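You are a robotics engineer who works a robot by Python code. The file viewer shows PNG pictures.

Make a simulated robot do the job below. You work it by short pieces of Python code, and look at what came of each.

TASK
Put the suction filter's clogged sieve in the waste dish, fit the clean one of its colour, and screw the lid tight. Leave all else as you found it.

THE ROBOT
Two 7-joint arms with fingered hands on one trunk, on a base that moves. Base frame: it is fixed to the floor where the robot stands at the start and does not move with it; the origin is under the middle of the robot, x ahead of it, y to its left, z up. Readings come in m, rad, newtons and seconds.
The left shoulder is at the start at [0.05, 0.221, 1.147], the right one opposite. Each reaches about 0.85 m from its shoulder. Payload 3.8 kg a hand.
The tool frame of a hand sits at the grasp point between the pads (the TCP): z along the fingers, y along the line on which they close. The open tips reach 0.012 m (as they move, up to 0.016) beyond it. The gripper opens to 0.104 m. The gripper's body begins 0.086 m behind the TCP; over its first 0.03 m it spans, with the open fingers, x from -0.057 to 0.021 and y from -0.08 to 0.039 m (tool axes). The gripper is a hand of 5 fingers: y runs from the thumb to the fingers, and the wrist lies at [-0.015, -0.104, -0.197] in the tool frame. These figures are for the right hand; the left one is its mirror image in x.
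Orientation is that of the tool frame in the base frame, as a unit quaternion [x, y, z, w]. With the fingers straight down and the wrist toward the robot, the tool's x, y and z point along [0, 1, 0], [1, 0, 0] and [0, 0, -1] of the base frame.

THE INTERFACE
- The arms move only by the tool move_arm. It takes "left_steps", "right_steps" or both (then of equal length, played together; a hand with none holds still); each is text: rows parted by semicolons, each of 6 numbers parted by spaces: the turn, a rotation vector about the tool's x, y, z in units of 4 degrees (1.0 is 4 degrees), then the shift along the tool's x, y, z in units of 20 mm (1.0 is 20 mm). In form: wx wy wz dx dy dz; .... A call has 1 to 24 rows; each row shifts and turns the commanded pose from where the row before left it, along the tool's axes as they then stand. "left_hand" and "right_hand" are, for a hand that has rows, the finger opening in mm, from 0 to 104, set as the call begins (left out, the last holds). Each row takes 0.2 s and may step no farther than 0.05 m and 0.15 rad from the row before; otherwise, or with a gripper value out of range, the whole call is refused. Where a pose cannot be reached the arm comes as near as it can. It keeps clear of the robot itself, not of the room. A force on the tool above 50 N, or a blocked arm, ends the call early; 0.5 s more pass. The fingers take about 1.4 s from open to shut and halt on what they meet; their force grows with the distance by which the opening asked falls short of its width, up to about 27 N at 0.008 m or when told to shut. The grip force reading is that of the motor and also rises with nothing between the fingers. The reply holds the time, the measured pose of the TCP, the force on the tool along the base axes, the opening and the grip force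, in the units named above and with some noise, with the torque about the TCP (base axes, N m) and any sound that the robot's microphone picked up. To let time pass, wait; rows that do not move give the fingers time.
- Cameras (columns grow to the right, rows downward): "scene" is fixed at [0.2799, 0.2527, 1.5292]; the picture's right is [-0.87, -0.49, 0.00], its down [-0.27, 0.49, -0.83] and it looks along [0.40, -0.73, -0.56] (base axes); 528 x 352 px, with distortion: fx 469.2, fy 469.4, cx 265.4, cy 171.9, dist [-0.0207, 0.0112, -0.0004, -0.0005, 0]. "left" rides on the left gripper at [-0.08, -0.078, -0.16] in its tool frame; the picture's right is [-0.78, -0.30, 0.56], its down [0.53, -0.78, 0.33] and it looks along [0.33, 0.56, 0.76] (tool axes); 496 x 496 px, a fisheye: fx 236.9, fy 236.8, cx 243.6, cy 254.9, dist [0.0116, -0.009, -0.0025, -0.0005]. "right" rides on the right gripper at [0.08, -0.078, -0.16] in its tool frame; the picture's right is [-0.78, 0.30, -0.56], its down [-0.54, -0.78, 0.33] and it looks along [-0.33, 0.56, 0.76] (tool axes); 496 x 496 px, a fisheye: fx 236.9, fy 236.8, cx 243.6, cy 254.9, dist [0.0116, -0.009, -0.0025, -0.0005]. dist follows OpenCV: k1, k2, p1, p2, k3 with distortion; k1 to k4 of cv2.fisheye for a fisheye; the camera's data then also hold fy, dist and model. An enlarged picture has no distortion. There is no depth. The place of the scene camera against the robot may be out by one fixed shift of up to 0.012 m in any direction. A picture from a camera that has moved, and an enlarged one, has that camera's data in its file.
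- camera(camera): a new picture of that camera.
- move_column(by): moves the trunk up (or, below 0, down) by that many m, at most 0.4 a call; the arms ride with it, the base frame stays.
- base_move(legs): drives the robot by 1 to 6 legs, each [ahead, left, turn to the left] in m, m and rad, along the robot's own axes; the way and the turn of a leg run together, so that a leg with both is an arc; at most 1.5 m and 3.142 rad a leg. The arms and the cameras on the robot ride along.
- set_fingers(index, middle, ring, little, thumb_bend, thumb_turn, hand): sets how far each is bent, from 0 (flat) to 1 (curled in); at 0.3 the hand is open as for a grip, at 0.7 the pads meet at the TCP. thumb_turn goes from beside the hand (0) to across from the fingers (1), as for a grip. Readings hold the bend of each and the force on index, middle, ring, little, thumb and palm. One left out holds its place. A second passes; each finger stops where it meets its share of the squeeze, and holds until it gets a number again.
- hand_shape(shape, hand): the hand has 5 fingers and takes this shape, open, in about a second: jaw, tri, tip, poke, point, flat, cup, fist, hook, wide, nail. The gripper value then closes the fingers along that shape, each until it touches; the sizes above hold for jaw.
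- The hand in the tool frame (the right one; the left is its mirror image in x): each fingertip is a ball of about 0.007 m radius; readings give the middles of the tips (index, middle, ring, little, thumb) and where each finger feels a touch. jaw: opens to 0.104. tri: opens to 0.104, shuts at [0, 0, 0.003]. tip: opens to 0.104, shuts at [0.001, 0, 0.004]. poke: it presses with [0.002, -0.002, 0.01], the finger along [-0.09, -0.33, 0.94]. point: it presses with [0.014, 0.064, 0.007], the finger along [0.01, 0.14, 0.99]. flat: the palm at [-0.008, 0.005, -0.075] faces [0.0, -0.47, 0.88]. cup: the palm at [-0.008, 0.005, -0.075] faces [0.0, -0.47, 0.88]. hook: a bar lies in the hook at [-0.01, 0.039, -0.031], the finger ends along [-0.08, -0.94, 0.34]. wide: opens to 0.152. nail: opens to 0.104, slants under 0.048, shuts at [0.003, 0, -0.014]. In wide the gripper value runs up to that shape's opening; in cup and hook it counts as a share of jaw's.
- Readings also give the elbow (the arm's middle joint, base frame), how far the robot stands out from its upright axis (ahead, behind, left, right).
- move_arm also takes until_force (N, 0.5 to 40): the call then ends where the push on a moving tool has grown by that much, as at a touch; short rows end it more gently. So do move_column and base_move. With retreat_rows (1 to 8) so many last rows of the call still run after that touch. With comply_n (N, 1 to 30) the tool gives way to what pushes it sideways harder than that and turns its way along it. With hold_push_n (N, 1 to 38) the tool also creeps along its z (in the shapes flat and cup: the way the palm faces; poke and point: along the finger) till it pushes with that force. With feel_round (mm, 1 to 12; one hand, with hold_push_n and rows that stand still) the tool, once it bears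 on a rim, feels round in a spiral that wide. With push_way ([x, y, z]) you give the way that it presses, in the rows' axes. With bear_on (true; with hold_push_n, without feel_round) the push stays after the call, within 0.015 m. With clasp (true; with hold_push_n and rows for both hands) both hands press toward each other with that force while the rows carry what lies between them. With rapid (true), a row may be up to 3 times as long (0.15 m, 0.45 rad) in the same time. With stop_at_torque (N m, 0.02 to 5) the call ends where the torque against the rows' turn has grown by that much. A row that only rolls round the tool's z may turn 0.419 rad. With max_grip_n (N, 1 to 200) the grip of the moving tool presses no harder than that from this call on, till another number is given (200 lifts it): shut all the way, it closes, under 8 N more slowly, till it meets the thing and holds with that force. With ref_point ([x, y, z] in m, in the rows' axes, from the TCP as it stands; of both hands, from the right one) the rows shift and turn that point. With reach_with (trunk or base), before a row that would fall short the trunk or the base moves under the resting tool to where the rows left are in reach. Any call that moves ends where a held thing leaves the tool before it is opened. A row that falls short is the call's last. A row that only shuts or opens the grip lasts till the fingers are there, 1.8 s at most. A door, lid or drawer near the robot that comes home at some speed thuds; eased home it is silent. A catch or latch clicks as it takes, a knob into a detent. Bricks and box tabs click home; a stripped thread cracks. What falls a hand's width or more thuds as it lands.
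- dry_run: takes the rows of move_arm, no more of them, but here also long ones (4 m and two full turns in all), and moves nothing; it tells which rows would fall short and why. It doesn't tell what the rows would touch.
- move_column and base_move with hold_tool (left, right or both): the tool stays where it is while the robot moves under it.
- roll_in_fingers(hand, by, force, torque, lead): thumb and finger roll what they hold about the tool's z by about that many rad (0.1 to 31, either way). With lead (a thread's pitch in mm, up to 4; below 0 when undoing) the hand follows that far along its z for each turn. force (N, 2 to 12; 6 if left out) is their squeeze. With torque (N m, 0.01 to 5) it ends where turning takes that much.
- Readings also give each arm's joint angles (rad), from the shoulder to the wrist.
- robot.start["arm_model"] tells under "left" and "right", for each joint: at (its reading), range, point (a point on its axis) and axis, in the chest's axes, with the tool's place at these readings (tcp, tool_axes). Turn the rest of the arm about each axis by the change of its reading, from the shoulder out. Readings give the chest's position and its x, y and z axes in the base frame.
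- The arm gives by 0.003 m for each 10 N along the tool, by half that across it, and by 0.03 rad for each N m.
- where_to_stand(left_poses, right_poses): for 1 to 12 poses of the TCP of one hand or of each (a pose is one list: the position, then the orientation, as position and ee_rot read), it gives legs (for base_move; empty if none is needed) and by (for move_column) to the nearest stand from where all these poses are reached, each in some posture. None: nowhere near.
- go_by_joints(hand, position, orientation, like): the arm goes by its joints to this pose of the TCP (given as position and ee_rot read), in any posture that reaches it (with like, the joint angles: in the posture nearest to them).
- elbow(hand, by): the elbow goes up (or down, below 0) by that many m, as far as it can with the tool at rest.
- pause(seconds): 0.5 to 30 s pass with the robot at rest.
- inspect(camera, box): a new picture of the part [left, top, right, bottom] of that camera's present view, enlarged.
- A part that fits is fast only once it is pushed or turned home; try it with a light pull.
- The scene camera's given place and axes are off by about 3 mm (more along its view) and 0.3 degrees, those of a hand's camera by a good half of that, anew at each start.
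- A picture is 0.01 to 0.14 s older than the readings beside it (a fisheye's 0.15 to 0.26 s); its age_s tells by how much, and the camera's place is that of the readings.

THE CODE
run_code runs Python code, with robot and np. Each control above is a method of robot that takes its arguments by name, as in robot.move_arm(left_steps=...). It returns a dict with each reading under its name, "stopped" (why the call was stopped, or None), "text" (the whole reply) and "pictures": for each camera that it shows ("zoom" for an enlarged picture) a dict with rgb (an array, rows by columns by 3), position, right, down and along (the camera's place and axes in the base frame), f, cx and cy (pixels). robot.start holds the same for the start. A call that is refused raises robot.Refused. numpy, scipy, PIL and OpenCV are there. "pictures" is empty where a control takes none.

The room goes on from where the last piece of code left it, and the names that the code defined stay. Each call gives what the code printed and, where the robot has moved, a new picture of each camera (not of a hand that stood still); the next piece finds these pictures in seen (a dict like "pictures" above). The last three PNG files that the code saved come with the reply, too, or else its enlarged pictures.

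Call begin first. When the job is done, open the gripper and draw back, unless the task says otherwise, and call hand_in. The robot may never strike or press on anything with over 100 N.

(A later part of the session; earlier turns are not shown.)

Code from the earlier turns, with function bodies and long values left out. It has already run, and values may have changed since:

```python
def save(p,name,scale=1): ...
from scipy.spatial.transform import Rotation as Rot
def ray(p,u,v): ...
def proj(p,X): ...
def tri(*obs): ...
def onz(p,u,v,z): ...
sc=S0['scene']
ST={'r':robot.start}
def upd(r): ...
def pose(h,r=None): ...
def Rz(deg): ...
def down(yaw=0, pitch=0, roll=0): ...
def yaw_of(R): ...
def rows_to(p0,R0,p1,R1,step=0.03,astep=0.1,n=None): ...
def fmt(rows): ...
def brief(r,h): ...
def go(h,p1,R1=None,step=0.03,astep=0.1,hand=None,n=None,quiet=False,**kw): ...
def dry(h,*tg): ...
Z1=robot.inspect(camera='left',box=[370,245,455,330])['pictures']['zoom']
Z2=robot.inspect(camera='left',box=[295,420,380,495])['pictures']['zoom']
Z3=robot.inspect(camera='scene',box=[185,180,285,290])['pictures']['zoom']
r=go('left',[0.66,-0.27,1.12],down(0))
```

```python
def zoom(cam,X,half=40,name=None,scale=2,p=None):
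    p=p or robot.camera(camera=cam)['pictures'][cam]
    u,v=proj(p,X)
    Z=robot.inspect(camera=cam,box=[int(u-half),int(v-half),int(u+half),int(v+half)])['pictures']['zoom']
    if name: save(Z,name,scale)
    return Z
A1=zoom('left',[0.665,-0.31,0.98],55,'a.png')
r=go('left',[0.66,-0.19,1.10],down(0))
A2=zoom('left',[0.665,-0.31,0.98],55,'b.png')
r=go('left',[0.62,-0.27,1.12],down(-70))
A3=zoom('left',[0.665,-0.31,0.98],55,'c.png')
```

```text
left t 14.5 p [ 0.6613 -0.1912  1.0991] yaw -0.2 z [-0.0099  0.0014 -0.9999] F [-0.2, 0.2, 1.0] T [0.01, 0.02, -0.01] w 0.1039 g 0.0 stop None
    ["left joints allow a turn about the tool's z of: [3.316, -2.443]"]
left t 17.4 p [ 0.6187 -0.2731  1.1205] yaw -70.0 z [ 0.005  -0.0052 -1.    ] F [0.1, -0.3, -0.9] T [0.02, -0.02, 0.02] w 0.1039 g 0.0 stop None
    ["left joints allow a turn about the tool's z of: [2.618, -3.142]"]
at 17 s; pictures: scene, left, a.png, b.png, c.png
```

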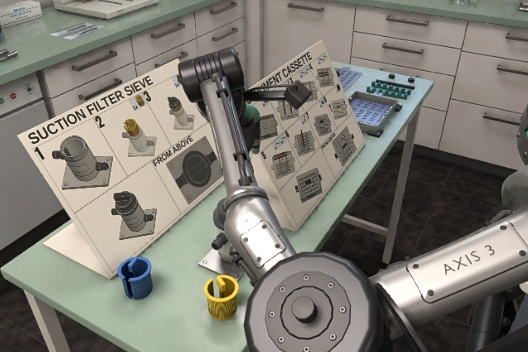

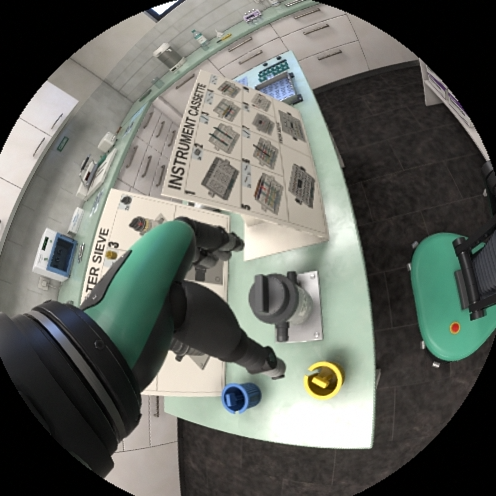

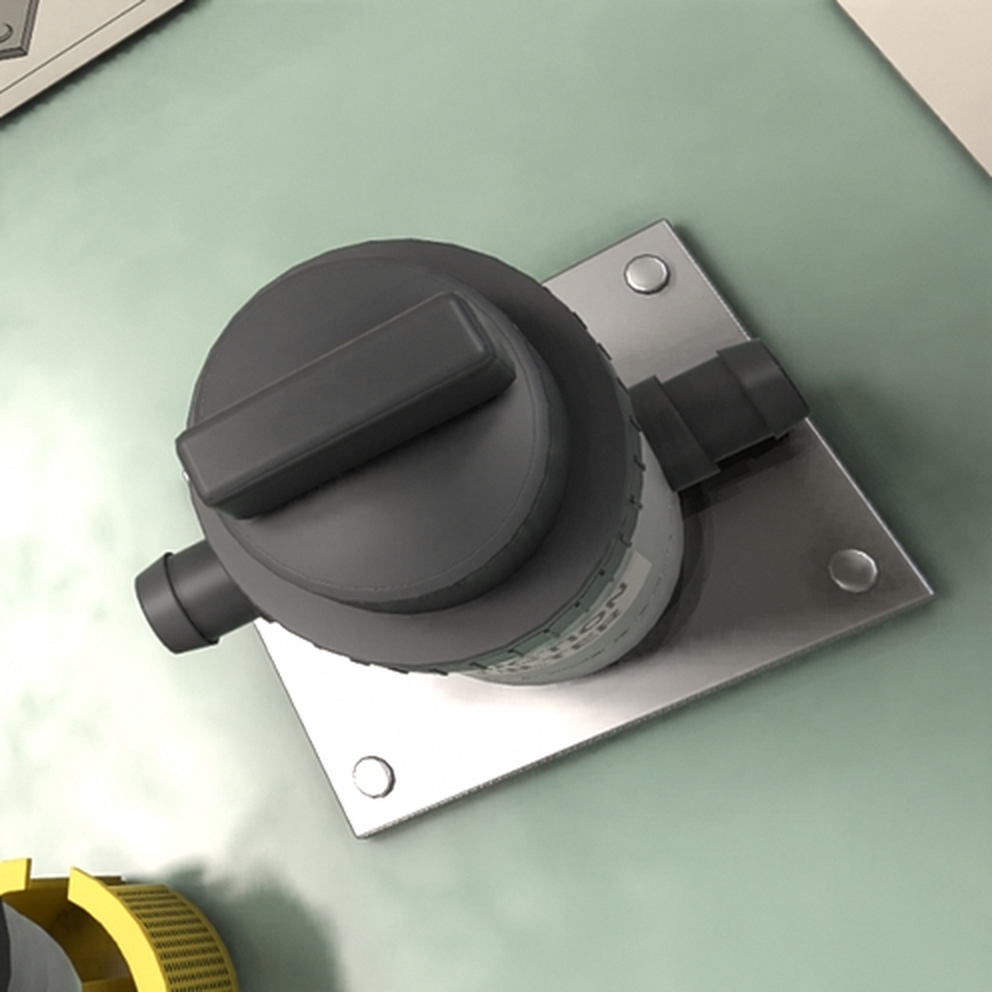

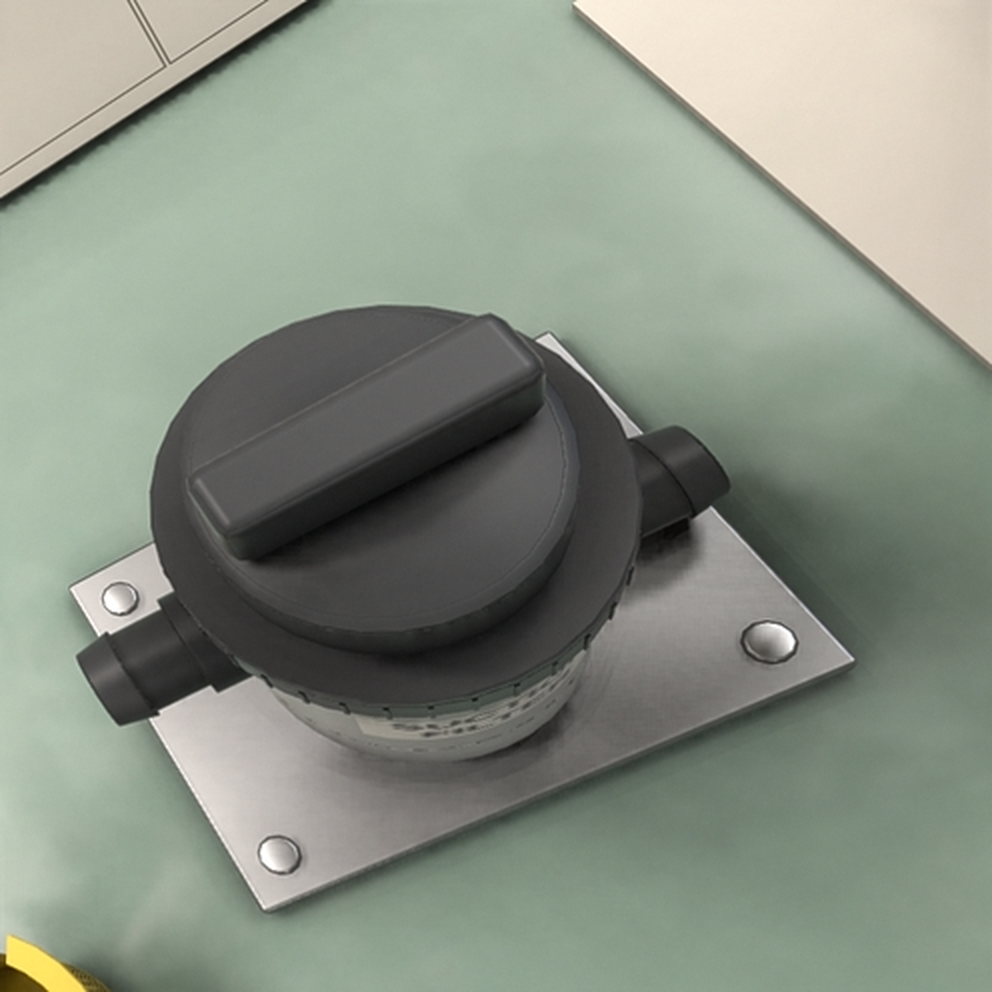

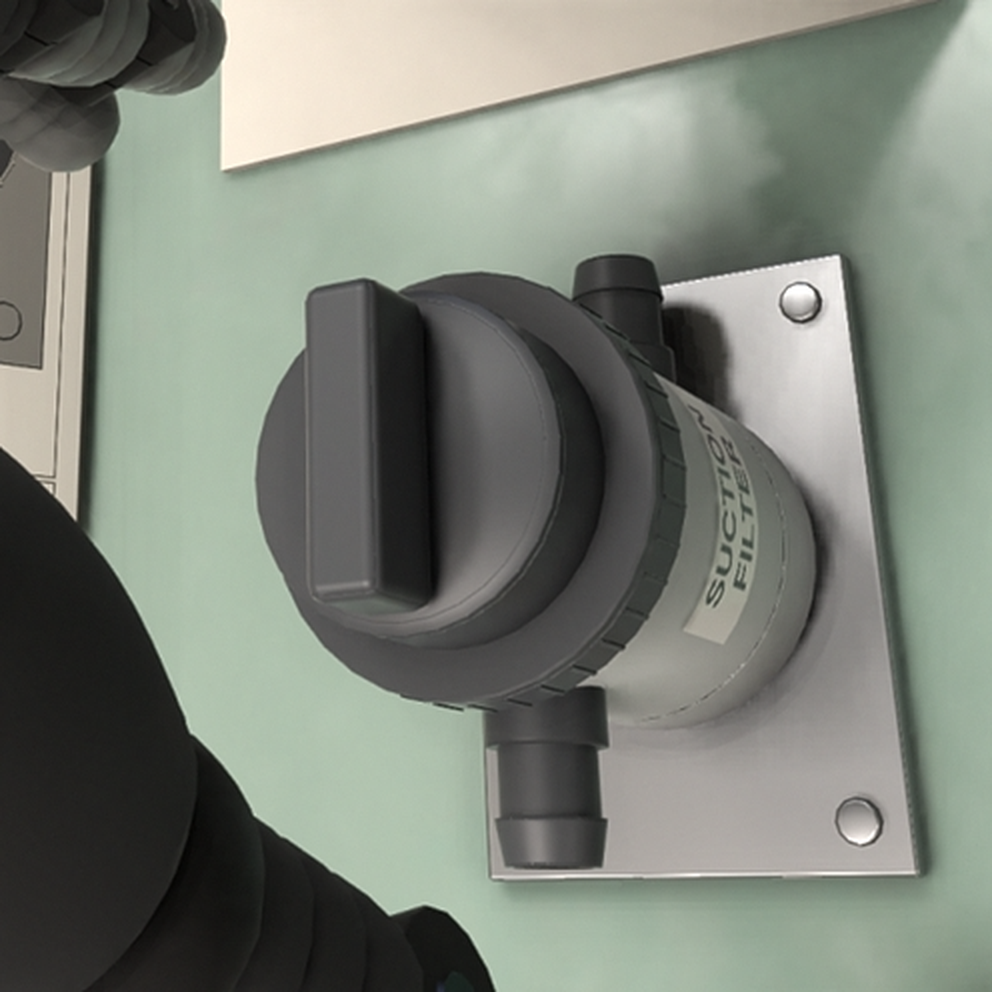

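```python
def T2(*obs,s=2): return tri(*[(p,(u+.5)/s-.5,(v+.5)/s-.5) for p,u,v in obs])
def O2(p,u,v,z,s=2): return onz(p,(u+.5)/s-.5,(v+.5)/s-.5,z)
print('screw near-left',T2((A1,373,776),(A2,279,854),(A3,858,821)))
print('screw near-right',T2((A1,854,570),(A2,769,641),(A3,800,302)))
print('screw far-right',O2(A1,646,274,0.891),'far-left',O2(A2,120,598,0.891))
print('plate corner nl',T2((A1,357,834),(A2,263,906),(A3,919,873)))
print('plate corner nr',T2((A1,933,594),(A2,855,660),(A3,838,256)))
c=[T2((A1,213,499),(A2,229,527),(A3,370,583)),T2((A1,494,358),(A2,537,364),(A3,366,282)),T2((A1,181,441),(A2,194,477),(A3,316,587)),T2((A1,455,297),(A2,491,319),(A3,313,289))]
for x in c: print(x)
print(np.mean([x[0] for x in c],0))
print('fin bottom',T2((A1,243,517),(A2,246,560),(A3,432,604)))
```

```text
screw near-left (array([ 0.633 , -0.2547,  0.8941]), [0.0012, 0.002, 0.001])
screw near-right (array([ 0.6311, -0.3565,  0.8912]), [0.001, 0.0019, 0.0009])
screw far-right [ 0.7007 -0.3584  0.891 ] far-left [ 0.7005 -0.2544  0.891 ]
plate corner nl (array([ 0.6247, -0.2453,  0.8905]), [0.0009, 0.0015, 0.0007])
plate corner nr (array([ 0.6221, -0.3653,  0.8901]), [0.001, 0.0019, 0.0009])
(array([ 0.6616, -0.2825,  1.0226]), [0.0011, 0.0018, 0.0013])
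(array([ 0.6606, -0.33  ,  1.0217]), [0.0009, 0.0014, 0.001])
(array([ 0.6714, -0.2826,  1.0231]), [0.001, 0.0018, 0.0009])
(array([ 0.6704, -0.3301,  1.0224]), [0.001, 0.0022, 0.0012])
[ 0.666  -0.3063  1.0225]
fin bottom (array([ 0.6612, -0.2818,  1.0051]), [0.001, 0.0017, 0.0008])
at 17 s; pictures: none, as the robot has not moved
```

```python
Y1=zoom('left',[0.61,-0.185,0.925],35,'a.png')
r=go('left',[0.66,-0.08,1.10],down(0))
Y2=zoom('left',[0.61,-0.185,0.925],40,'b.png')
r=go('left',[0.72,-0.14,1.10],down(-30))
Y3=zoom('left',[0.61,-0.185,0.925],40,'c.png')
r=upd(robot.hand_shape(shape='tri',hand='left')); print(r['left_fingertips'],r['left_width'],r['left_bend'])
r=upd(robot.move_arm(left_steps='0 0 0 0 0 0',left_hand=72)); print(r['left_fingertips'],r['left_width'],r['left_bend'])
```

```text
left t 20.5 p [ 0.6596 -0.0805  1.1003] yaw 0.0 z [-0.0042  0.0042 -1.    ] F [-0.9, 0.0, -0.2] T [0.02, -0.02, -0.03] w 0.1039 g 0.0 stop None
    ["left joints allow a turn about the tool's z of: [3.142, -2.618]"]
left t 22.2 p [ 0.7227 -0.1397  1.101 ] yaw -30.0 z [ 0.  0. -1.] F [-0.2, -0.3, 1.2] T [0.02, -0.02, -0.02] w 0.1039 g 0.0 stop None
    ["left joints allow a turn about the tool's z of: [1.222, -2.618]"]
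[[-0.0081, 0.0576, 0.0024], [0.0092, 0.0595, 0.004], [0.0252, -0.0073, -0.0522], [0.0359, -0.0086, -0.055], [0.0004, -0.0596, 0.002]] 0.1021 [0.31, 0.3, 0.93, 0.92, 0.3, 0.97]
[[-0.0088, 0.0428, 0.0039], [0.0092, 0.0432, 0.0033], [0.0253, -0.0064, -0.0558], [0.0369, -0.0073, -0.0623], [0.0004, -0.0431, 0.003]] 0.0714 [0.43, 0.43, 0.95, 0.96, 0.42, 0.99]
at 24 s; pictures: scene, left, a.png, b.png, c.png
```

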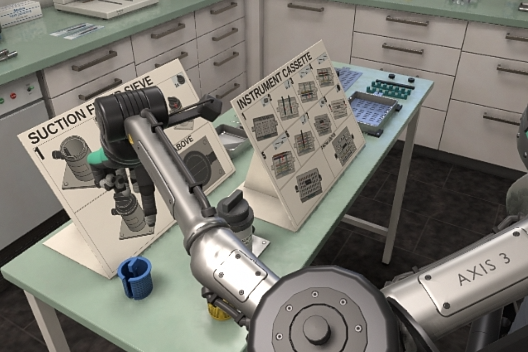

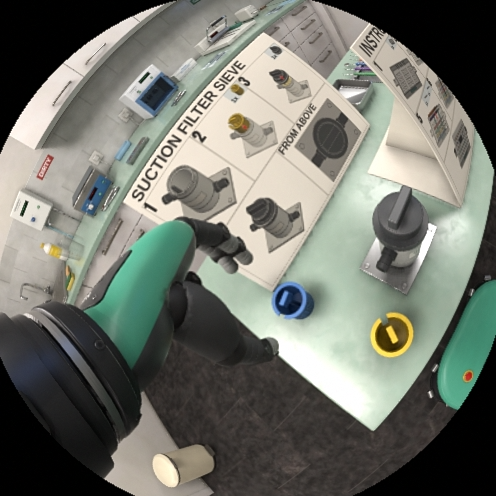

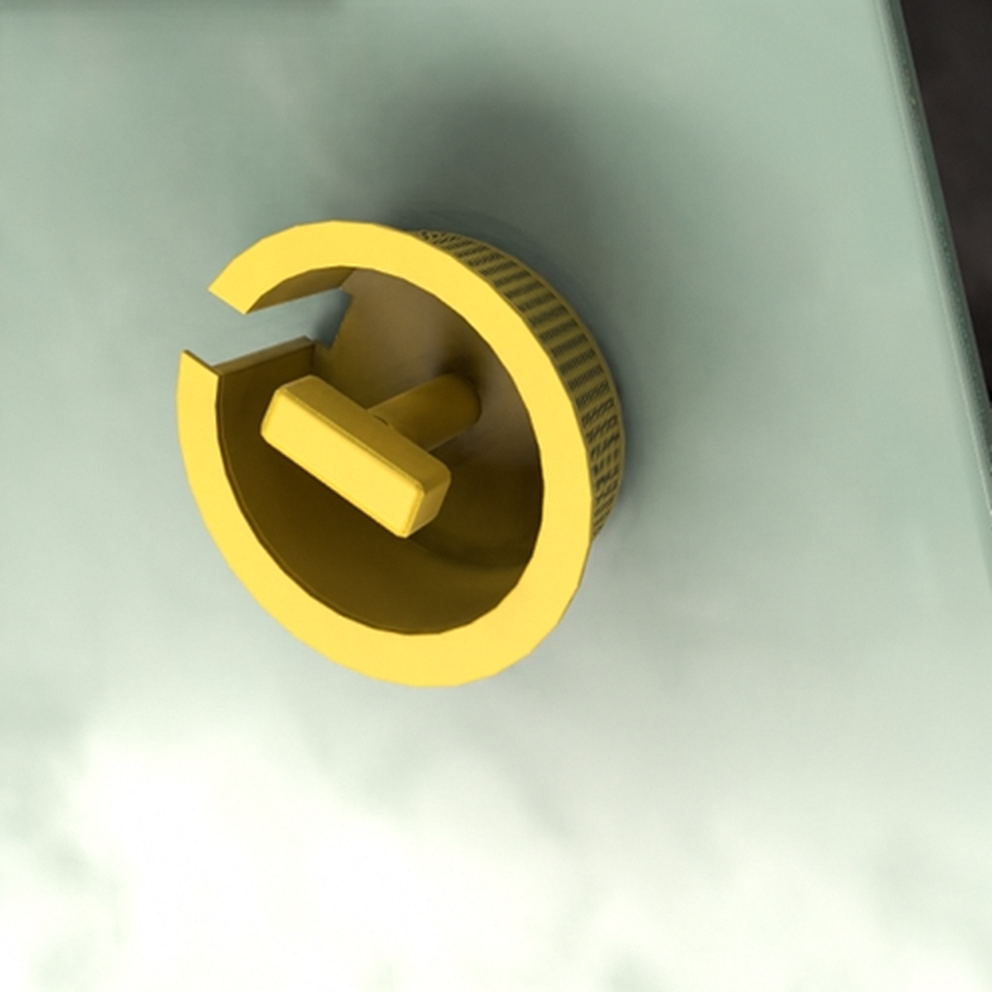

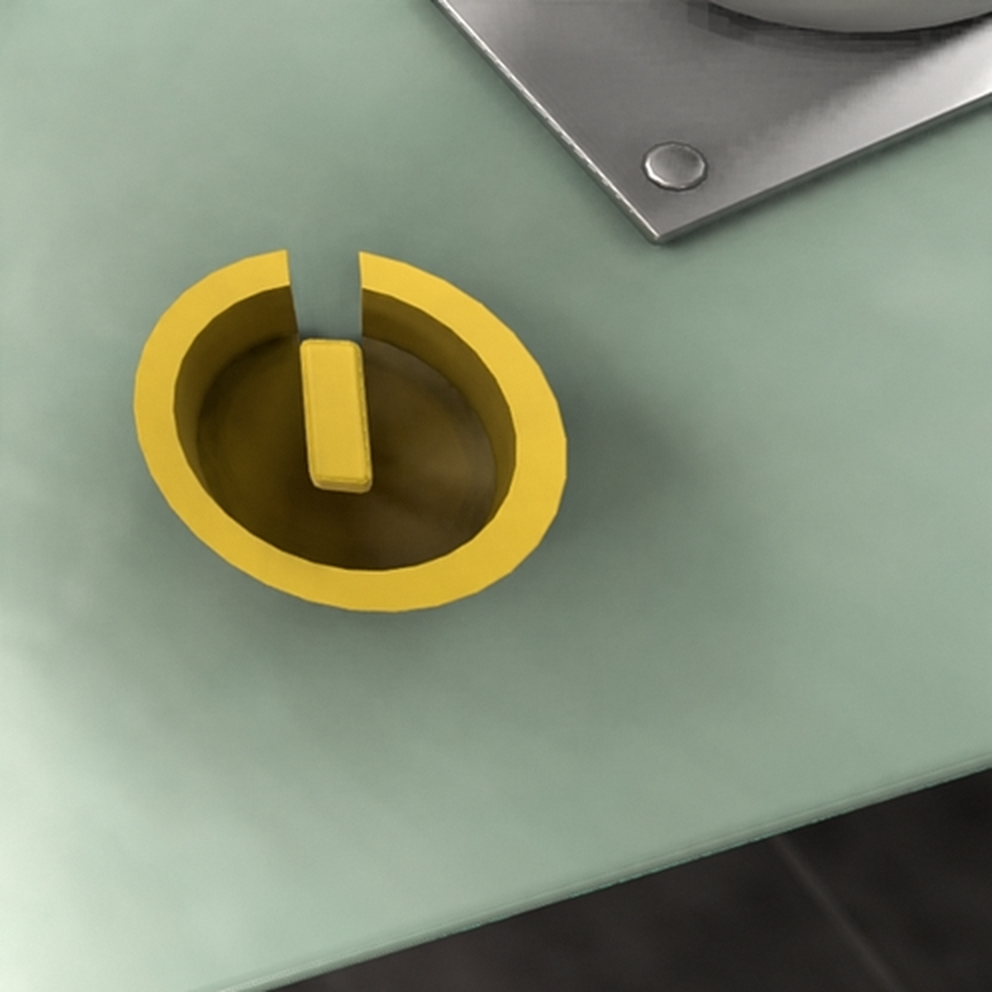

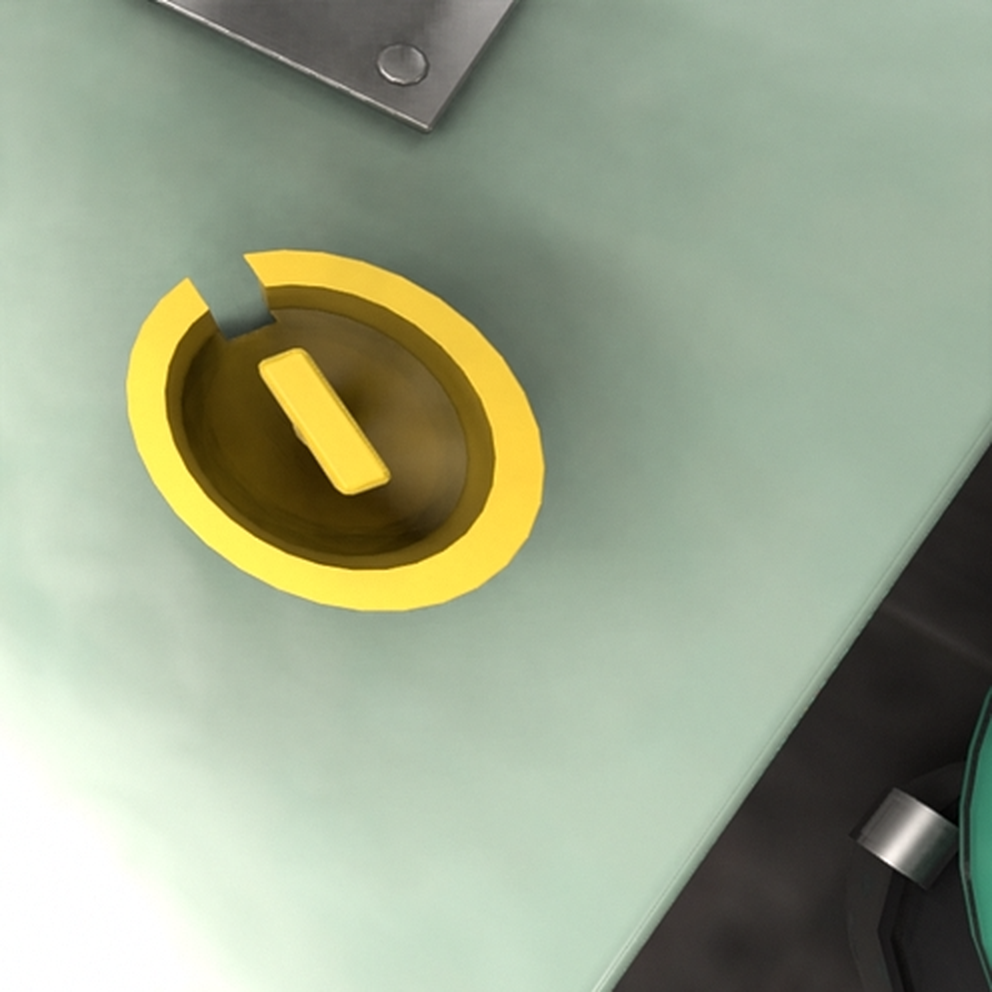

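```python
s1=T2((Y1,209,290),(Y2,360,252),(Y3,244,255)); s2=T2((Y1,183,350),(Y2,286,250),(Y3,188,278))
i1=T2((Y1,244,313),(Y2,363,287),(Y3,265,287)); i2=T2((Y1,218,373),(Y2,290,286),(Y3,208,309))
print(s1,s2,i1,i2,sep='\n')
tb=[T2((Y1,283,388),(Y2,360,341),(Y3,303,349)),T2((Y1,262,430),(Y2,302,339),(Y3,259,363)),T2((Y1,424,489),(Y2,370,484),(Y3,389,477)),T2((Y1,405,536),(Y2,312,481),(Y3,345,494))]
for x in tb: print(x)
print('tab c',np.mean([x[0] for x in tb],0))
print('screw',T2((A1,373,776),(A2,279,854),(A3,858,821),(Y2,675,166),(Y3,403,65)))
def circ(P):
    P=np.array(P)[:,:2]; A=np.c_[2*P,np.ones(len(P))]; s=np.linalg.lstsq(A,(P**2).sum(1),rcond=None)[0]
    R=np.sqrt(s[2]+s[0]**2+s[1]**2); return s[:2],R,np.abs(np.linalg.norm(P-s[:2],axis=1)-R).max()
zr=s1[0][2]
print(circ([O2(Y2,u,v,zr) for u,v in [(286,250),(135,400),(220,560),(390,611),(530,550),(566,450),(480,310),(360,252)]]))
print(circ([O2(Y3,u,v,zr) for u,v in [(188,278),(127,390),(220,550),(380,611),(520,540),(544,460),(440,300),(290,250)]]))
print(circ([O2(Y1,u,v,zr) for u,v in [(209,290),(340,220),(500,290),(591,500),(550,630),(430,687),(280,610),(178,400)]]))
for z in (0.985,0.99,0.995):
  print(z,circ([O2(A2,u,v,z) for u,v in [(152,520),(200,630),(340,700),(440,705),(560,660),(635,540),(625,430)]]),circ([O2(A3,u,v,z) for u,v in [(470,273),(580,310),(650,420),(660,500),(620,610),(530,685),(440,700),(330,650)]]))
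print('dome',circ([O2(A2,u,v,1.005) for u,v in [(185,440),(230,570),(380,630),(520,570),(572,460),(400,306),(260,335)]]))
```

```text
(array([ 0.6393, -0.1988,  0.9256]), [0.0026, 0.0021, 0.0009])
(array([ 0.6449, -0.1901,  0.9244]), [0.0029, 0.0022, 0.0009])
(array([ 0.6342, -0.1957,  0.9255]), [0.0027, 0.0021, 0.0011])
(array([ 0.6397, -0.187 ,  0.9242]), [0.003, 0.0024, 0.0011])
(array([ 0.6243, -0.1883,  0.9434]), [0.0022, 0.0017, 0.001])
(array([ 0.6284, -0.1823,  0.9415]), [0.0026, 0.0021, 0.0008])
(array([ 0.6061, -0.177 ,  0.9443]), [0.0025, 0.0024, 0.0011])
(array([ 0.6097, -0.1709,  0.9434]), [0.0029, 0.0026, 0.001])
tab c [ 0.6171 -0.1796  0.9432]
screw (array([ 0.6356, -0.253 ,  0.8818]), [0.0005, 0.0025, 0.0034, 0.0012, 0.0016])
(array([ 0.6152, -0.1783]), np.float64(0.029347170733612322), np.float64(0.0004595794786429394))
(array([ 0.6175, -0.1786]), np.float64(0.0292167467093401), np.float64(0.0003426180151941266))
(array([ 0.619 , -0.1818]), np.float64(0.029127166859071962), np.float64(0.0007646482424206041))
0.985 (array([ 0.6644, -0.3042]), np.float64(0.03643333594795238), np.float64(0.0005180551137083308)) (array([ 0.6666, -0.3063]), np.float64(0.03647101034174157), np.float64(0.0004525855454395322))
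0.99 (array([ 0.663 , -0.3037]), np.float64(0.03576970505636087), np.float64(0.0005086187728369843)) (array([ 0.6641, -0.3049]), np.float64(0.035850965963273904), np.float64(0.00044489112950590187))
0.995 (array([ 0.6615, -0.3031]), np.float64(0.035106074164783264), np.float64(0.0004991824319697177)) (array([ 0.6615, -0.3036]), np.float64(0.035230921584806604), np.float64(0.0004371967135729793))
dome (array([ 0.6652, -0.3044]), np.float64(0.0276378785440134), np.float64(0.0008575795782115973))
at 24 s; pictures: none, as the robot has not moved
```

```python
for i in range(5):
    q=robot.camera(camera='left'); p=q['pictures']['left']; print(p['position'],p['right'],p['along'],q.get('left_position'),q.get('left_ee_rot'))
for i in range(4):
    q=upd(robot.pause(seconds=0.5)); print(q['left_position'],q['left_ee_rot'])
print({k:v for k,v in Y3.items() if k!='rgb'})
from scipy.optimize import least_squares
obsL={
 'snl':[(A1,373,776),(A2,279,854),(A3,858,821),(Y2,675,166),(Y3,403,65)],
 'snr':[(A1,854,570),(A2,769,641),(A3,800,302)],
 'pnl':[(A1,357,834),(A2,263,906),(A3,919,873),(Y2,659,238),(Y3,429,129)],
 'pnr':[(A1,933,594),(A2,855,660),(A3,838,256)],
 'f1':[(A1,213,499),(A2,229,527),(A3,370,583)],'f2':[(A1,494,358),(A2,537,364),(A3,366,282)],
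 'f3':[(A1,181,441),(A2,194,477),(A3,316,587)],'f4':[(A1,455,297),(A2,491,319),(A3,313,289)],
 's1':[(Y1,209,290),(Y2,360,252),(Y3,244,255)],'s2':[(Y1,183,350),(Y2,286,250),(Y3,188,278)],
 'i1':[(Y1,244,313),(Y2,363,287),(Y3,265,287)],'i2':[(Y1,218,373),(Y2,290,286),(Y3,208,309)],
 't1':[(Y1,283,388),(Y2,360,341),(Y3,303,349)],'t2':[(Y1,262,430),(Y2,302,339),(Y3,259,363)],
 't3':[(Y1,424,489),(Y2,370,484),(Y3,389,477)],'t4':[(Y1,405,536),(Y2,312,481),(Y3,345,494)],
 'card':[(A2,573,10),(A3,223,170)],
}
def corr(p,x):
    M=np.array([p['right'],p['down'],p['along']]).T
    M2=M@Rot.from_rotvec(x[:3]).as_matrix()
    q=dict(p); q['position']=np.array(p['position'])+M@x[3:6]; q['right'],q['down'],q['along']=M2.T
    return q
print([ (np.array([p['right'],p['down'],p['along']])@np.array([p['right'],p['down'],p['along']]).T).round(3).diagonal() for p in (A1,Y3)])
print(seen['left']['along'],Y3['along'])
```

```text
[ 0.6147 -0.1704  1.2599] [-0.6406 -0.5252 -0.5602] [ 0.6519  0.0137 -0.7582] None None
[ 0.6147 -0.1704  1.2599] [-0.6406 -0.5252 -0.5602] [ 0.6519  0.0137 -0.7582] None None
[ 0.6147 -0.1704  1.2599] [-0.6406 -0.5252 -0.5602] [ 0.6519  0.0137 -0.7582] None None
[ 0.6147 -0.1704  1.2599] [-0.6406 -0.5252 -0.5602] [ 0.6519  0.0137 -0.7582] None None
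[ 0.6147 -0.1704  1.2599] [-0.6406 -0.5252 -0.5602] [ 0.6519  0.0137 -0.7582] None None
[0.7223, -0.1394, 1.101] [0.865, 0.501, 0.003, 0.0]
[0.7223, -0.1394, 1.1009] [0.865, 0.501, 0.003, 0.0]
[0.7223, -0.1394, 1.101] [0.865, 0.501, 0.003, 0.0]
[0.7223, -0.1394, 1.101] [0.865, 0.501, 0.003, 0.0]
{'position': array([ 0.6152, -0.1704,  1.26  ]), 'right': array([-0.6424, -0.5235, -0.5596]), 'down': array([-0.4044,  0.8519, -0.3328]), 'along': array([ 0.651 ,  0.0124, -0.7589]), 'f': 723.0, 'cx': -377.9, 'cy': -82.4, 'age_s': 0.204}
[array([1., 1., 1.]), array([1., 1., 1.])]
[ 0.6519  0.0137 -0.7582] [ 0.651   0.0124 -0.7589]
at 26 s; pictures: scene
```

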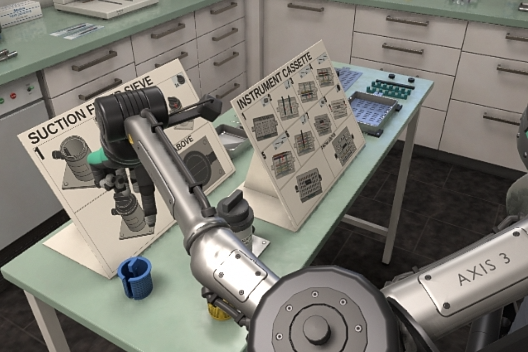

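```python
def fit(obs,sig=(0.003,0.002),verbose=True):
    def res(x):
        out=[]
        for k,o in obs.items():
            oo=[(corr(p,x),(u+.5)/2-.5,(v+.5)/2-.5) for p,u,v in o]
            X,_=tri(*oo)
            for p,u,v in oo:
                c,d=ray(p,u,v); e=(X-c)-d*((X-c)@d); out+=list(e/0.0004)
        return np.r_[out,x[:3]/sig[0],x[3:]/sig[1]]
    s=least_squares(res,np.zeros(6),x_scale=0.001)
    if verbose:
        print('x',s.x,'rms',np.sqrt(np.mean(s.fun[:-6]**2))*0.4,'mm; before',np.sqrt(np.mean(res(np.zeros(6))[:-6]**2))*0.4)
        for k,o in obs.items(): print(k,T2(*[(corr(p,s.x),u,v) for p,u,v in o]))
    return s.x
xL=fit(obsL)
```

```text
x [-0.0047  0.0016 -0.0028  0.0021 -0.0026 -0.0014] rms 0.31606193145146405 mm; before 1.0577051171340317
snl (array([ 0.6344, -0.2561,  0.8794]), [0.0001, 0.0016, 0.0002, 0.0011, 0.0006])
snr (array([ 0.6319, -0.3615,  0.879 ]), [0.0007, 0.0006, 0.0001])
pnl (array([ 0.6253, -0.2466,  0.8771]), [0.0002, 0.0009, 0.0003, 0.0009, 0.0005])
pnr (array([ 0.6226, -0.3706,  0.878 ]), [0.0007, 0.0008, 0.0002])
f1 (array([ 0.6632, -0.285 ,  1.0153]), [0.0003, 0.0005, 0.0004])
f2 (array([ 0.6623, -0.3339,  1.0147]), [0.0001, 0.0001, 0.0001])
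f3 (array([ 0.6733, -0.2851,  1.016 ]), [0.0007, 0.0005, 0.0003])
f4 (array([ 0.6724, -0.334 ,  1.0155]), [0.0007, 0.0008, 0.0005])
s1 (array([ 0.6369, -0.2011,  0.9272]), [0.0002, 0.0003, 0.0002])
s2 (array([ 0.6424, -0.1924,  0.926 ]), [0.0001, 0.0001, 0.0002])
i1 (array([ 0.6318, -0.198 ,  0.9271]), [0.0, 0.0004, 0.0004])
i2 (array([ 0.6372, -0.1894,  0.9257]), [0.0003, 0.0003, 0.0004])
t1 (array([ 0.6219, -0.1907,  0.9448]), [0.0006, 0.0008, 0.0004])
t2 (array([ 0.6261, -0.1847,  0.9428]), [0.0002, 0.0002, 0.0001])
t3 (array([ 0.6038, -0.1795,  0.9453]), [0.0003, 0.0007, 0.0006])
t4 (array([ 0.6073, -0.1734,  0.9443]), [0.0002, 0.0005, 0.0004])
card (array([ 0.7725, -0.4209,  0.8922]), [0.001, 0.001])
at 26 s; pictures: none, as the robot has not moved
```

```python
def PQ(p,R): return list(map(float,p))+list(map(float,R.as_quat()))
H=np.array([0.666,-0.306]); YS=np.array([0.616,-0.181]); D=np.array([0.912,-0.652])
for h in ('left','right'):
    hs=[PQ([*H,0.99],down(0)),PQ([*H,1.07],down(0))]
    ys=[PQ([*YS,0.94],down(-122)),PQ([*YS,1.07],down(-122)),PQ([*YS,1.07],down(-60))]
    for dy in (0,45):
        ds=[PQ([*D,0.945],down(dy)),PQ([*D,1.25],down(dy))]
        print(h,dy,'all',robot.where_to_stand(**{h+'_poses':hs+ys+ds})['text'].replace('\n',' '))
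        print(h,dy,'h+d',robot.where_to_stand(**{h+'_poses':hs+ds})['text'].replace('\n',' '))
    print(h,'h+y',robot.where_to_stand(**{h+'_poses':hs+ys})['text'].replace('\n',' '))
    print(h,'lid',robot.where_to_stand(**{h+'_poses':[PQ([*H,0.99],down(a)) for a in ((-100,-50,0,30) if h=='left' else (-70,-30,0,40))]})['text'].replace('\n',' '))
```

```text
left 0 all legs: [[0.225, -0.375, 0.0]] by: -0.1
left 0 h+d legs: [[0.225, -0.375, 0.0]] by: 0.0
left 45 all legs: [[0.225, -0.375, 0.0], [0.0, 0.0, -0.262]] by: -0.1
left 45 h+d legs: [[0.225, -0.45, 0.0]] by: -0.1
left h+y legs: [[0.075, 0.0, 0.0]] by: 0.0
left lid legs: [[0.075, 0.0, 0.0]] by: 0.0
right 0 all legs: [[0.15, 0.0, 0.0], [0.0, 0.0, 0.524]] by: -0.1
right 0 h+d legs: [[0.225, 0.0, 0.0]] by: 0.0
right 45 all legs: [[0.15, 0.0, 0.0], [0.0, 0.0, 0.524]] by: -0.1
right 45 h+d legs: [[0.225, -0.075, 0.0]] by: -0.1
right h+y legs: [[0.075, 0.225, 0.0]] by: -0.1
right lid legs: [[0.075, 0.075, 0.0]] by: 0.0
at 26 s; pictures: scene
```

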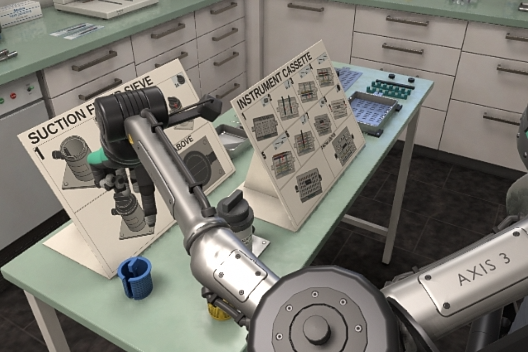

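```python
def still(h,n=1,hand=None,**kw):
    a={h+'_steps':'; '.join(['0 0 0 0 0 0']*n)}
    if hand is not None: a[h+'_hand']=hand
    r=upd(robot.move_arm(**a,**kw)); return r
def goto(h,p1,R1=None,tol=0.0006,tries=2,**kw):
    R1=pose(h)[1] if R1 is None else R1
    r=go(h,p1,R1,quiet=True,**kw)
    for i in range(tries):
        if r['stopped']: break
        r=upd(robot.pause(seconds=0.5))
        p,R=pose(h)
        if np.linalg.norm(p-p1)<tol and (R.inv()*R1).magnitude()<0.005: break
        r=go(h,p1,R1,quiet=True)
    brief(r,h); return r
r=goto('left',[0.666,-0.307,1.09],down(-90),hand=0); print(r['left_fingertips'])
r=goto('left',[0.666,-0.307,1.05],down(-90))
r=go('left',[0.666,-0.307,1.015],step=0.002,until_force=2); print(r['left_fingertips'],r['left_finger forces'])
print(r['text'])
```

```text
left t 31.6 p [ 0.6667 -0.3059  1.0908] yaw -90.0 z [ 0.     0.002 -1.   ] F [-0.3, 0.5, 0.4] T [0.0, 0.01, 0.0] w 0.0 g 27.1 stop None
    ["left joints allow a turn about the tool's z of: [0.873, -3.665]"]
[[-0.0078, 0.003, 0.0038], [0.0097, 0.0, 0.002], [0.0251, -0.0035, -0.0666], [0.0369, -0.0062, -0.0704], [0.0007, -0.0013, 0.0017]]
left t 34.3 p [ 0.665  -0.3055  1.0517] yaw -90.2 z [ 0.  0. -1.] F [0.5, 0.1, 0.8] T [0.01, 0.0, 0.02] w 0.0 g 26.8 stop None
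    ["left joints allow a turn about the tool's z of: [0.873, -3.665]"]
left t 37.2 p [ 0.6666 -0.3063  1.0322] yaw -90.2 z [ 0.  0. -1.] F [0.3, 0.5, 1.6] T [0.01, -0.01, 0.03] w 0.0 g 26.3 stop stopped in row 12 (left hand): the force on the tool changed by as much as was asked; the commanded pose now lies on the row's line, as far along as the tool got
    ["left joints allow a turn about the tool's z of: [0.873, -2.618]", "stopped in row 12 (left hand): the force on the tool changed by as much as was asked; the commanded pose now lies on the row's line, as far along as the tool got"]
[[-0.0078, 0.003, 0.0038], [0.0097, 0.0002, 0.002], [0.0251, -0.0035, -0.0666], [0.0369, -0.0062, -0.0704], [0.0007, -0.0013, 0.0017]] [0.1, 0.1, 0.0, 0.0, 0.0, 0.1]
t: 37.2
left_position: [0.6666, -0.3063, 1.0322]
left_ee_rot: [1.0, -0.002, 0.0, 0.0]
left_force: [0.3, 0.5, 1.6]
left_wrist_torque: [0.01, -0.01, 0.03]
left_width: 0.0
left_grip_force: 26.3
left_shape: tri
left_bend: [0.71, 0.72, 1.0, 1.0, 0.75, 1.0]
left_finger forces: [0.1, 0.1, 0.0, 0.0, 0.0, 0.1]
left_fingertips: [[-0.0078, 0.003, 0.0038], [0.0097, 0.0002, 0.002], [0.0251, -0.0035, -0.0666], [0.0369, -0.0062, -0.0704], [0.0007, -0.0013, 0.0017]]
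left_joint angles: [1.002, 0.426, -0.998, 1.213, 1.52, -1.29, -1.021]
left_elbow: [0.3955, -0.0355, 1.2225]
right_position: [0.541, -0.8046, 1.3708]
right_ee_rot: [0.705, 0.709, 0.0, -0.001]
right_force: [-0.2, 0.0, 0.4]
right_wrist_torque: [0.0, 0.0, -0.01]
right_width: 0.1039
right_grip_force: 0.1
right_shape: jaw
right_bend: [0.3, 0.3, 0.3, 0.3, 0.3, 0.97]
right_finger forces: [0.0, 0.0, 0.2, 0.1, 0.0, 0.1]
right_fingertips: [[0.0063, 0.0576, 0.0023], [-0.0116, 0.059, 0.0041], [-0.0276, 0.0588, 0.0002], [-0.0432, 0.0568, -0.0184], [0.0, -0.0588, 0.002]]
right_joint angles: [0.606, 1.388, 0.178, 1.831, 1.428, -1.747, 0.227]
right_elbow: [0.2105, -0.8664, 1.3345]
left joints allow a turn about the tool's z of: [0.873, -2.618]
trunk travel left (down, up): [-0.427, 0.03]
robot x, y, heading: [0.1443, -0.3586, 0.003]
stands out: [0.585, 0.333, 0.399, 0.573]
chest position: [0.1176, -0.3566, 1.3566]
chest axes: [[1.0, 0.0041, -0.0031], [-0.0041, 1.0, 0.0], [0.0031, 0.0, 1.0]]
stopped in row 12 (left hand): the force on the tool changed by as much as was asked; the commanded pose now lies on the row's line, as far along as the tool got
at 37 s; pictures: scene, left
```

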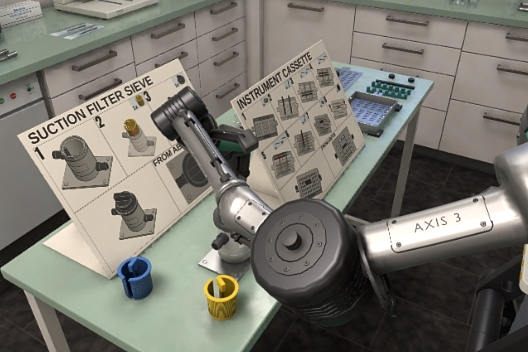

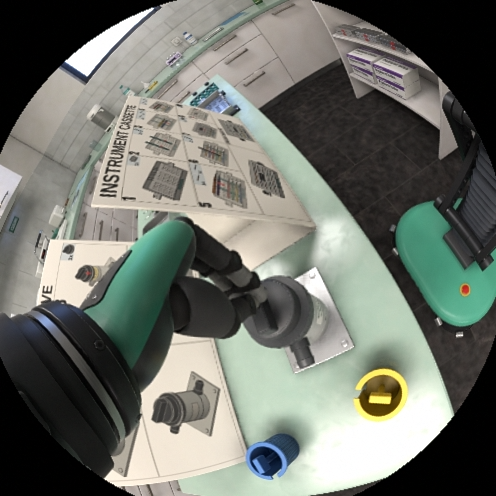

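```python
def rel(h,dp=(0,0,0),dyaw=0,n=1,hand=None,extra=0,quiet=False,**kw):
    # shift in base axes, turn about the vertical (deg, CCW from above), from the commanded pose
    p0,R0=pose(h); rows=rows_to(p0,R0,p0+np.array(dp,float),Rz(dyaw)*R0,n=n)+[np.zeros(6)]*extra
    a={h+'_steps':fmt(rows)}
    if hand is not None: a[h+'_hand']=hand
    r=upd(robot.move_arm(**a,**kw))
    if not quiet: brief(r,h)
    return r
def feel(h,s=0.6):
    r=upd(robot.pause(seconds=s)); print(h,r[h+'_position'],'F',r[h+'_force'],'T',r[h+'_wrist_torque'],'ff',r[h+'_finger forces'],'w',r[h+'_width']); return r
feel('left')
for i in range(8):
    rel('left',(0,0,-0.001),quiet=True); r=feel('left')
    if r['left_force'][2]>2: break
print(r['left_fingertips'])
Zt=zoom('left',[0.666,-0.307,1.02],40,'a.png')
```

```text
left [0.6666, -0.3063, 1.0322] F [0.2, -0.3, 1.4] T [-0.04, 0.0, 0.01] ff [0.0, 0.0, 0.1, 0.0, 0.0, 0.0] w 0.0
left [0.6666, -0.3063, 1.0322] F [-0.2, -0.4, 1.9] T [0.03, 0.04, -0.04] ff [0.1, 0.1, 0.1, 0.0, 0.0, 0.1] w 0.0
left [0.667, -0.3068, 1.0321] F [-1.5, 0.6, 2.2] T [-0.01, 0.02, 0.0] ff [0.1, 0.1, 0.0, 0.0, 0.0, 0.0] w 0.0
[[-0.0078, 0.003, 0.0038], [0.0097, 0.0002, 0.002], [0.0251, -0.0035, -0.0666], [0.0369, -0.0062, -0.0704], [0.0007, -0.0013, 0.0017]]
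at 40 s; pictures: scene, a.png
```

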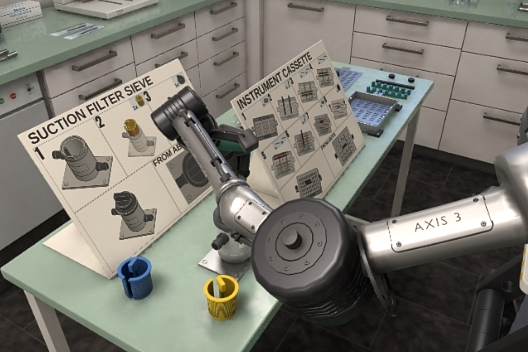

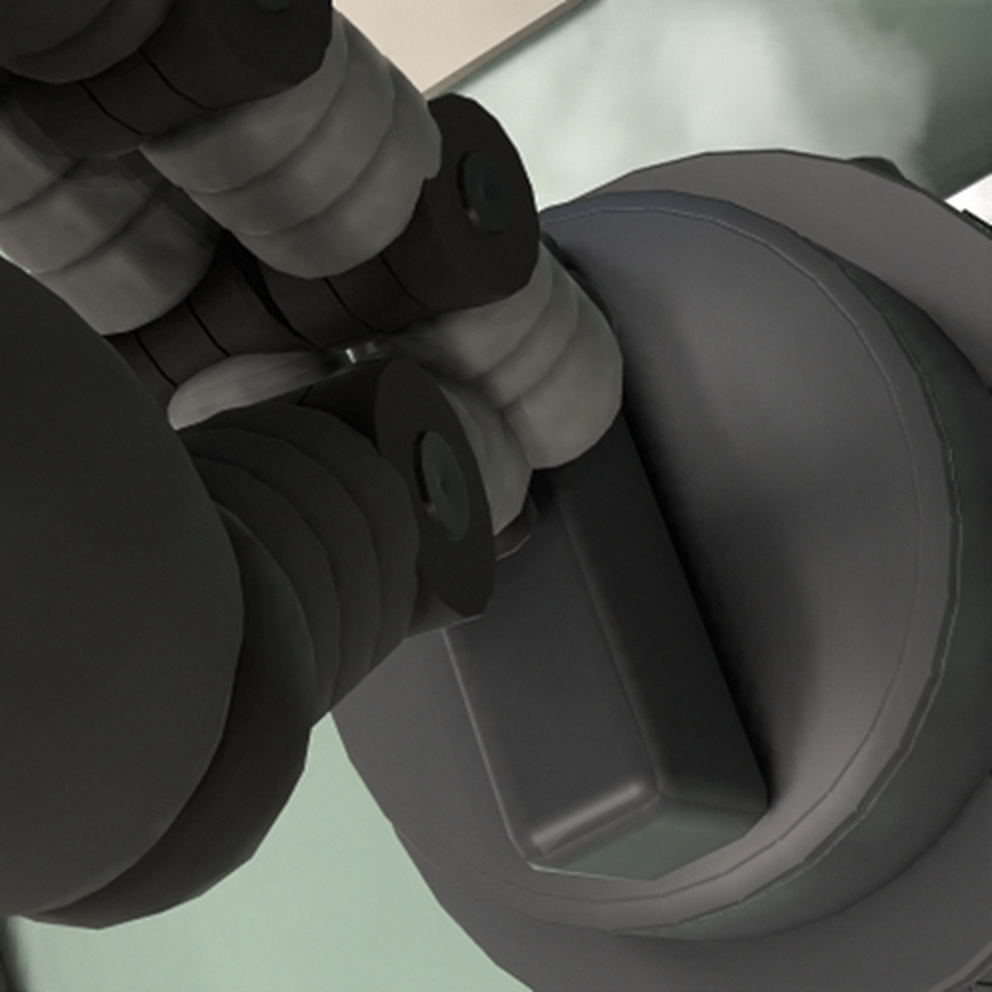

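```python
H=np.array([0.6662,-0.3062])
rel('left',(0,0,0.02),n=2,quiet=True)
still('left',6,hand=100)
goto('left',[*H,1.045],down(-100))
r=go('left',[*H,0.985],down(-100),step=0.008,until_force=5)
feel('left'); print(ST['r']['left_fingertips'])
Zt=zoom('left',[*H,0.99],65,'a.png')
```

```text
left t 44.9 p [ 0.6672 -0.3054  1.0448] yaw -100.1 z [-0.0018  0.0022 -1.    ] F [-0.2, 0.9, 1.0] T [-0.02, 0.01, -0.02] w 0.0981 g 0.1 stop None
    ["left joints allow a turn about the tool's z of: [0.698, -2.793]"]
left t 47.7 p [ 0.6673 -0.3072  0.9856] yaw -100.2 z [ 0.0015 -0.0062 -1.    ] F [0.0, 0.2, 0.0] T [0.01, 0.02, -0.01] w 0.0981 g 0.1 stop None
    ["left joints allow a turn about the tool's z of: [0.524, -3.665]"]
left [0.6672, -0.307, 0.9854] F [0.7, 0.2, 0.0] T [0.03, 0.0, 0.01] ff [0.0, 0.1, 0.0, 0.0, 0.0, 0.1] w 0.0981
[[-0.0088, 0.057, 0.0032], [0.0088, 0.0571, 0.004], [0.0248, -0.0068, -0.0548], [0.0358, -0.0073, -0.0622], [0.0004, -0.0568, 0.0019]]
at 48 s; pictures: scene, left, a.png
```

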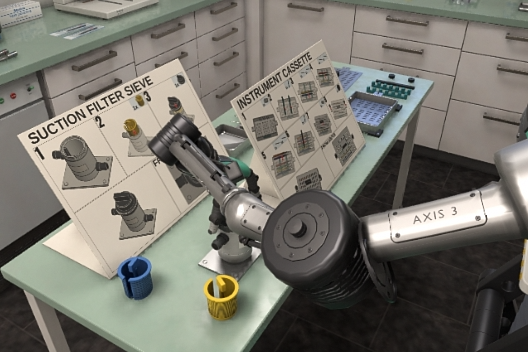

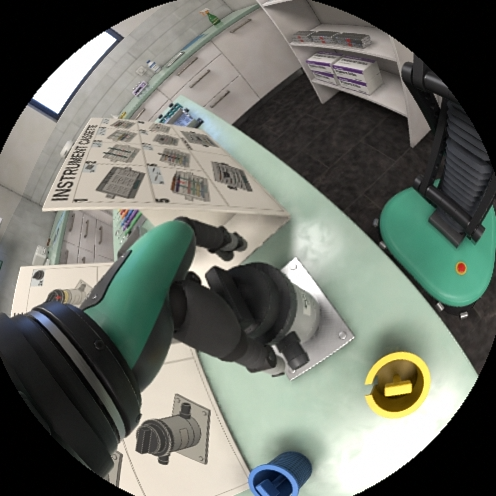

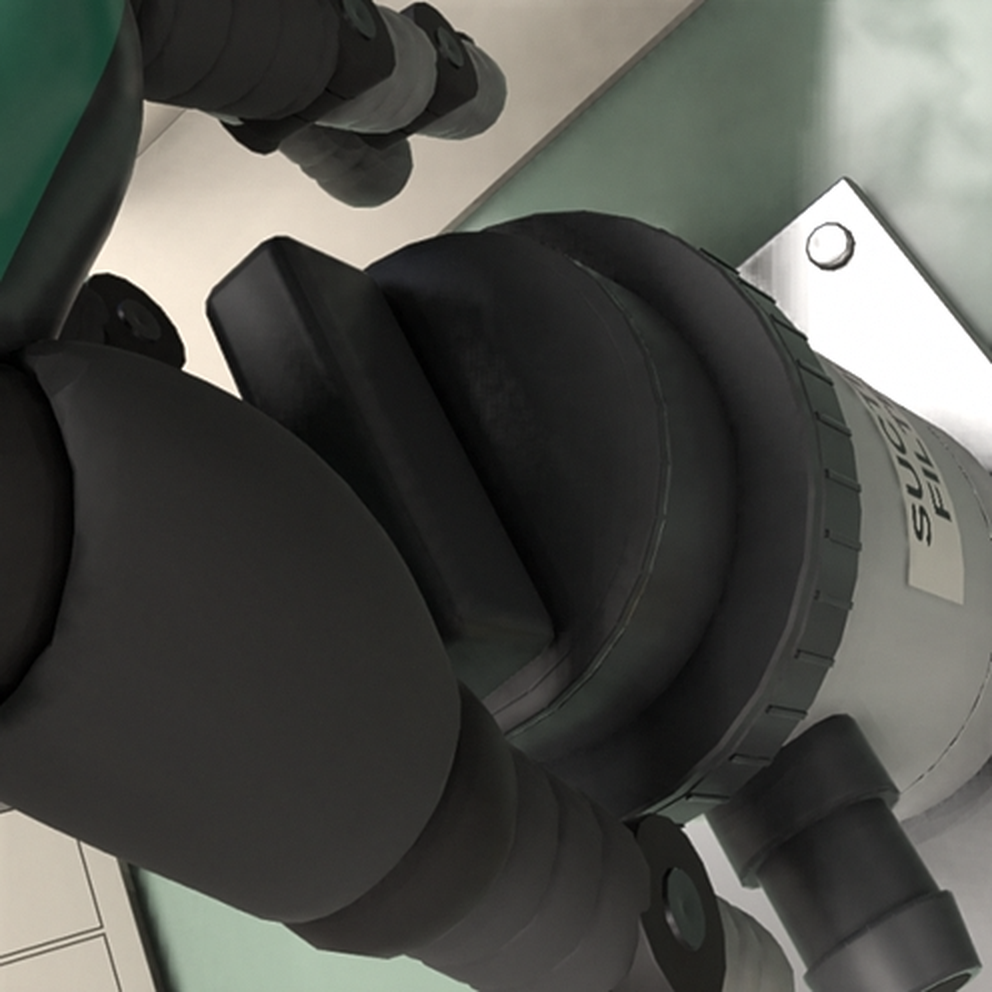

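```python
r=still('left',6,hand=0); brief(r,'left'); r=feel('left'); print(r['left_fingertips'])
print([l for l in r['text'].split('\n') if 'touch' in l])
Zt=zoom('left',[*H,0.99],65,'a.png')
```

```text
left t 51.6 p [ 0.6673 -0.3074  0.9852] yaw -100.1 z [ 0.0015 -0.0062 -1.    ] F [2.6, -0.9, 0.2] T [0.05, -0.01, 0.03] w 0.0648 g 26.8 stop None
    ["left joints allow a turn about the tool's z of: [0.524, -3.665]"]
left [0.6672, -0.3073, 0.9852] F [2.4, -0.6, 0.5] T [0.0, -0.04, 0.01] ff [13.4, 13.6, 0.1, 0.1, 26.3, 0.1] w 0.0648
[[-0.0083, 0.0383, 0.0034], [0.0091, 0.0386, 0.0043], [0.0252, -0.0052, -0.0654], [0.0368, -0.006, -0.0702], [0.0015, -0.0426, 0.0027]]
['left_touch: [[-0.0079, 0.0339, 0.0041], [0.0083, 0.0351, 0.0038], -, -, [0.0006, -0.038, 0.0025]]']
at 52 s; pictures: scene, left, a.png
```

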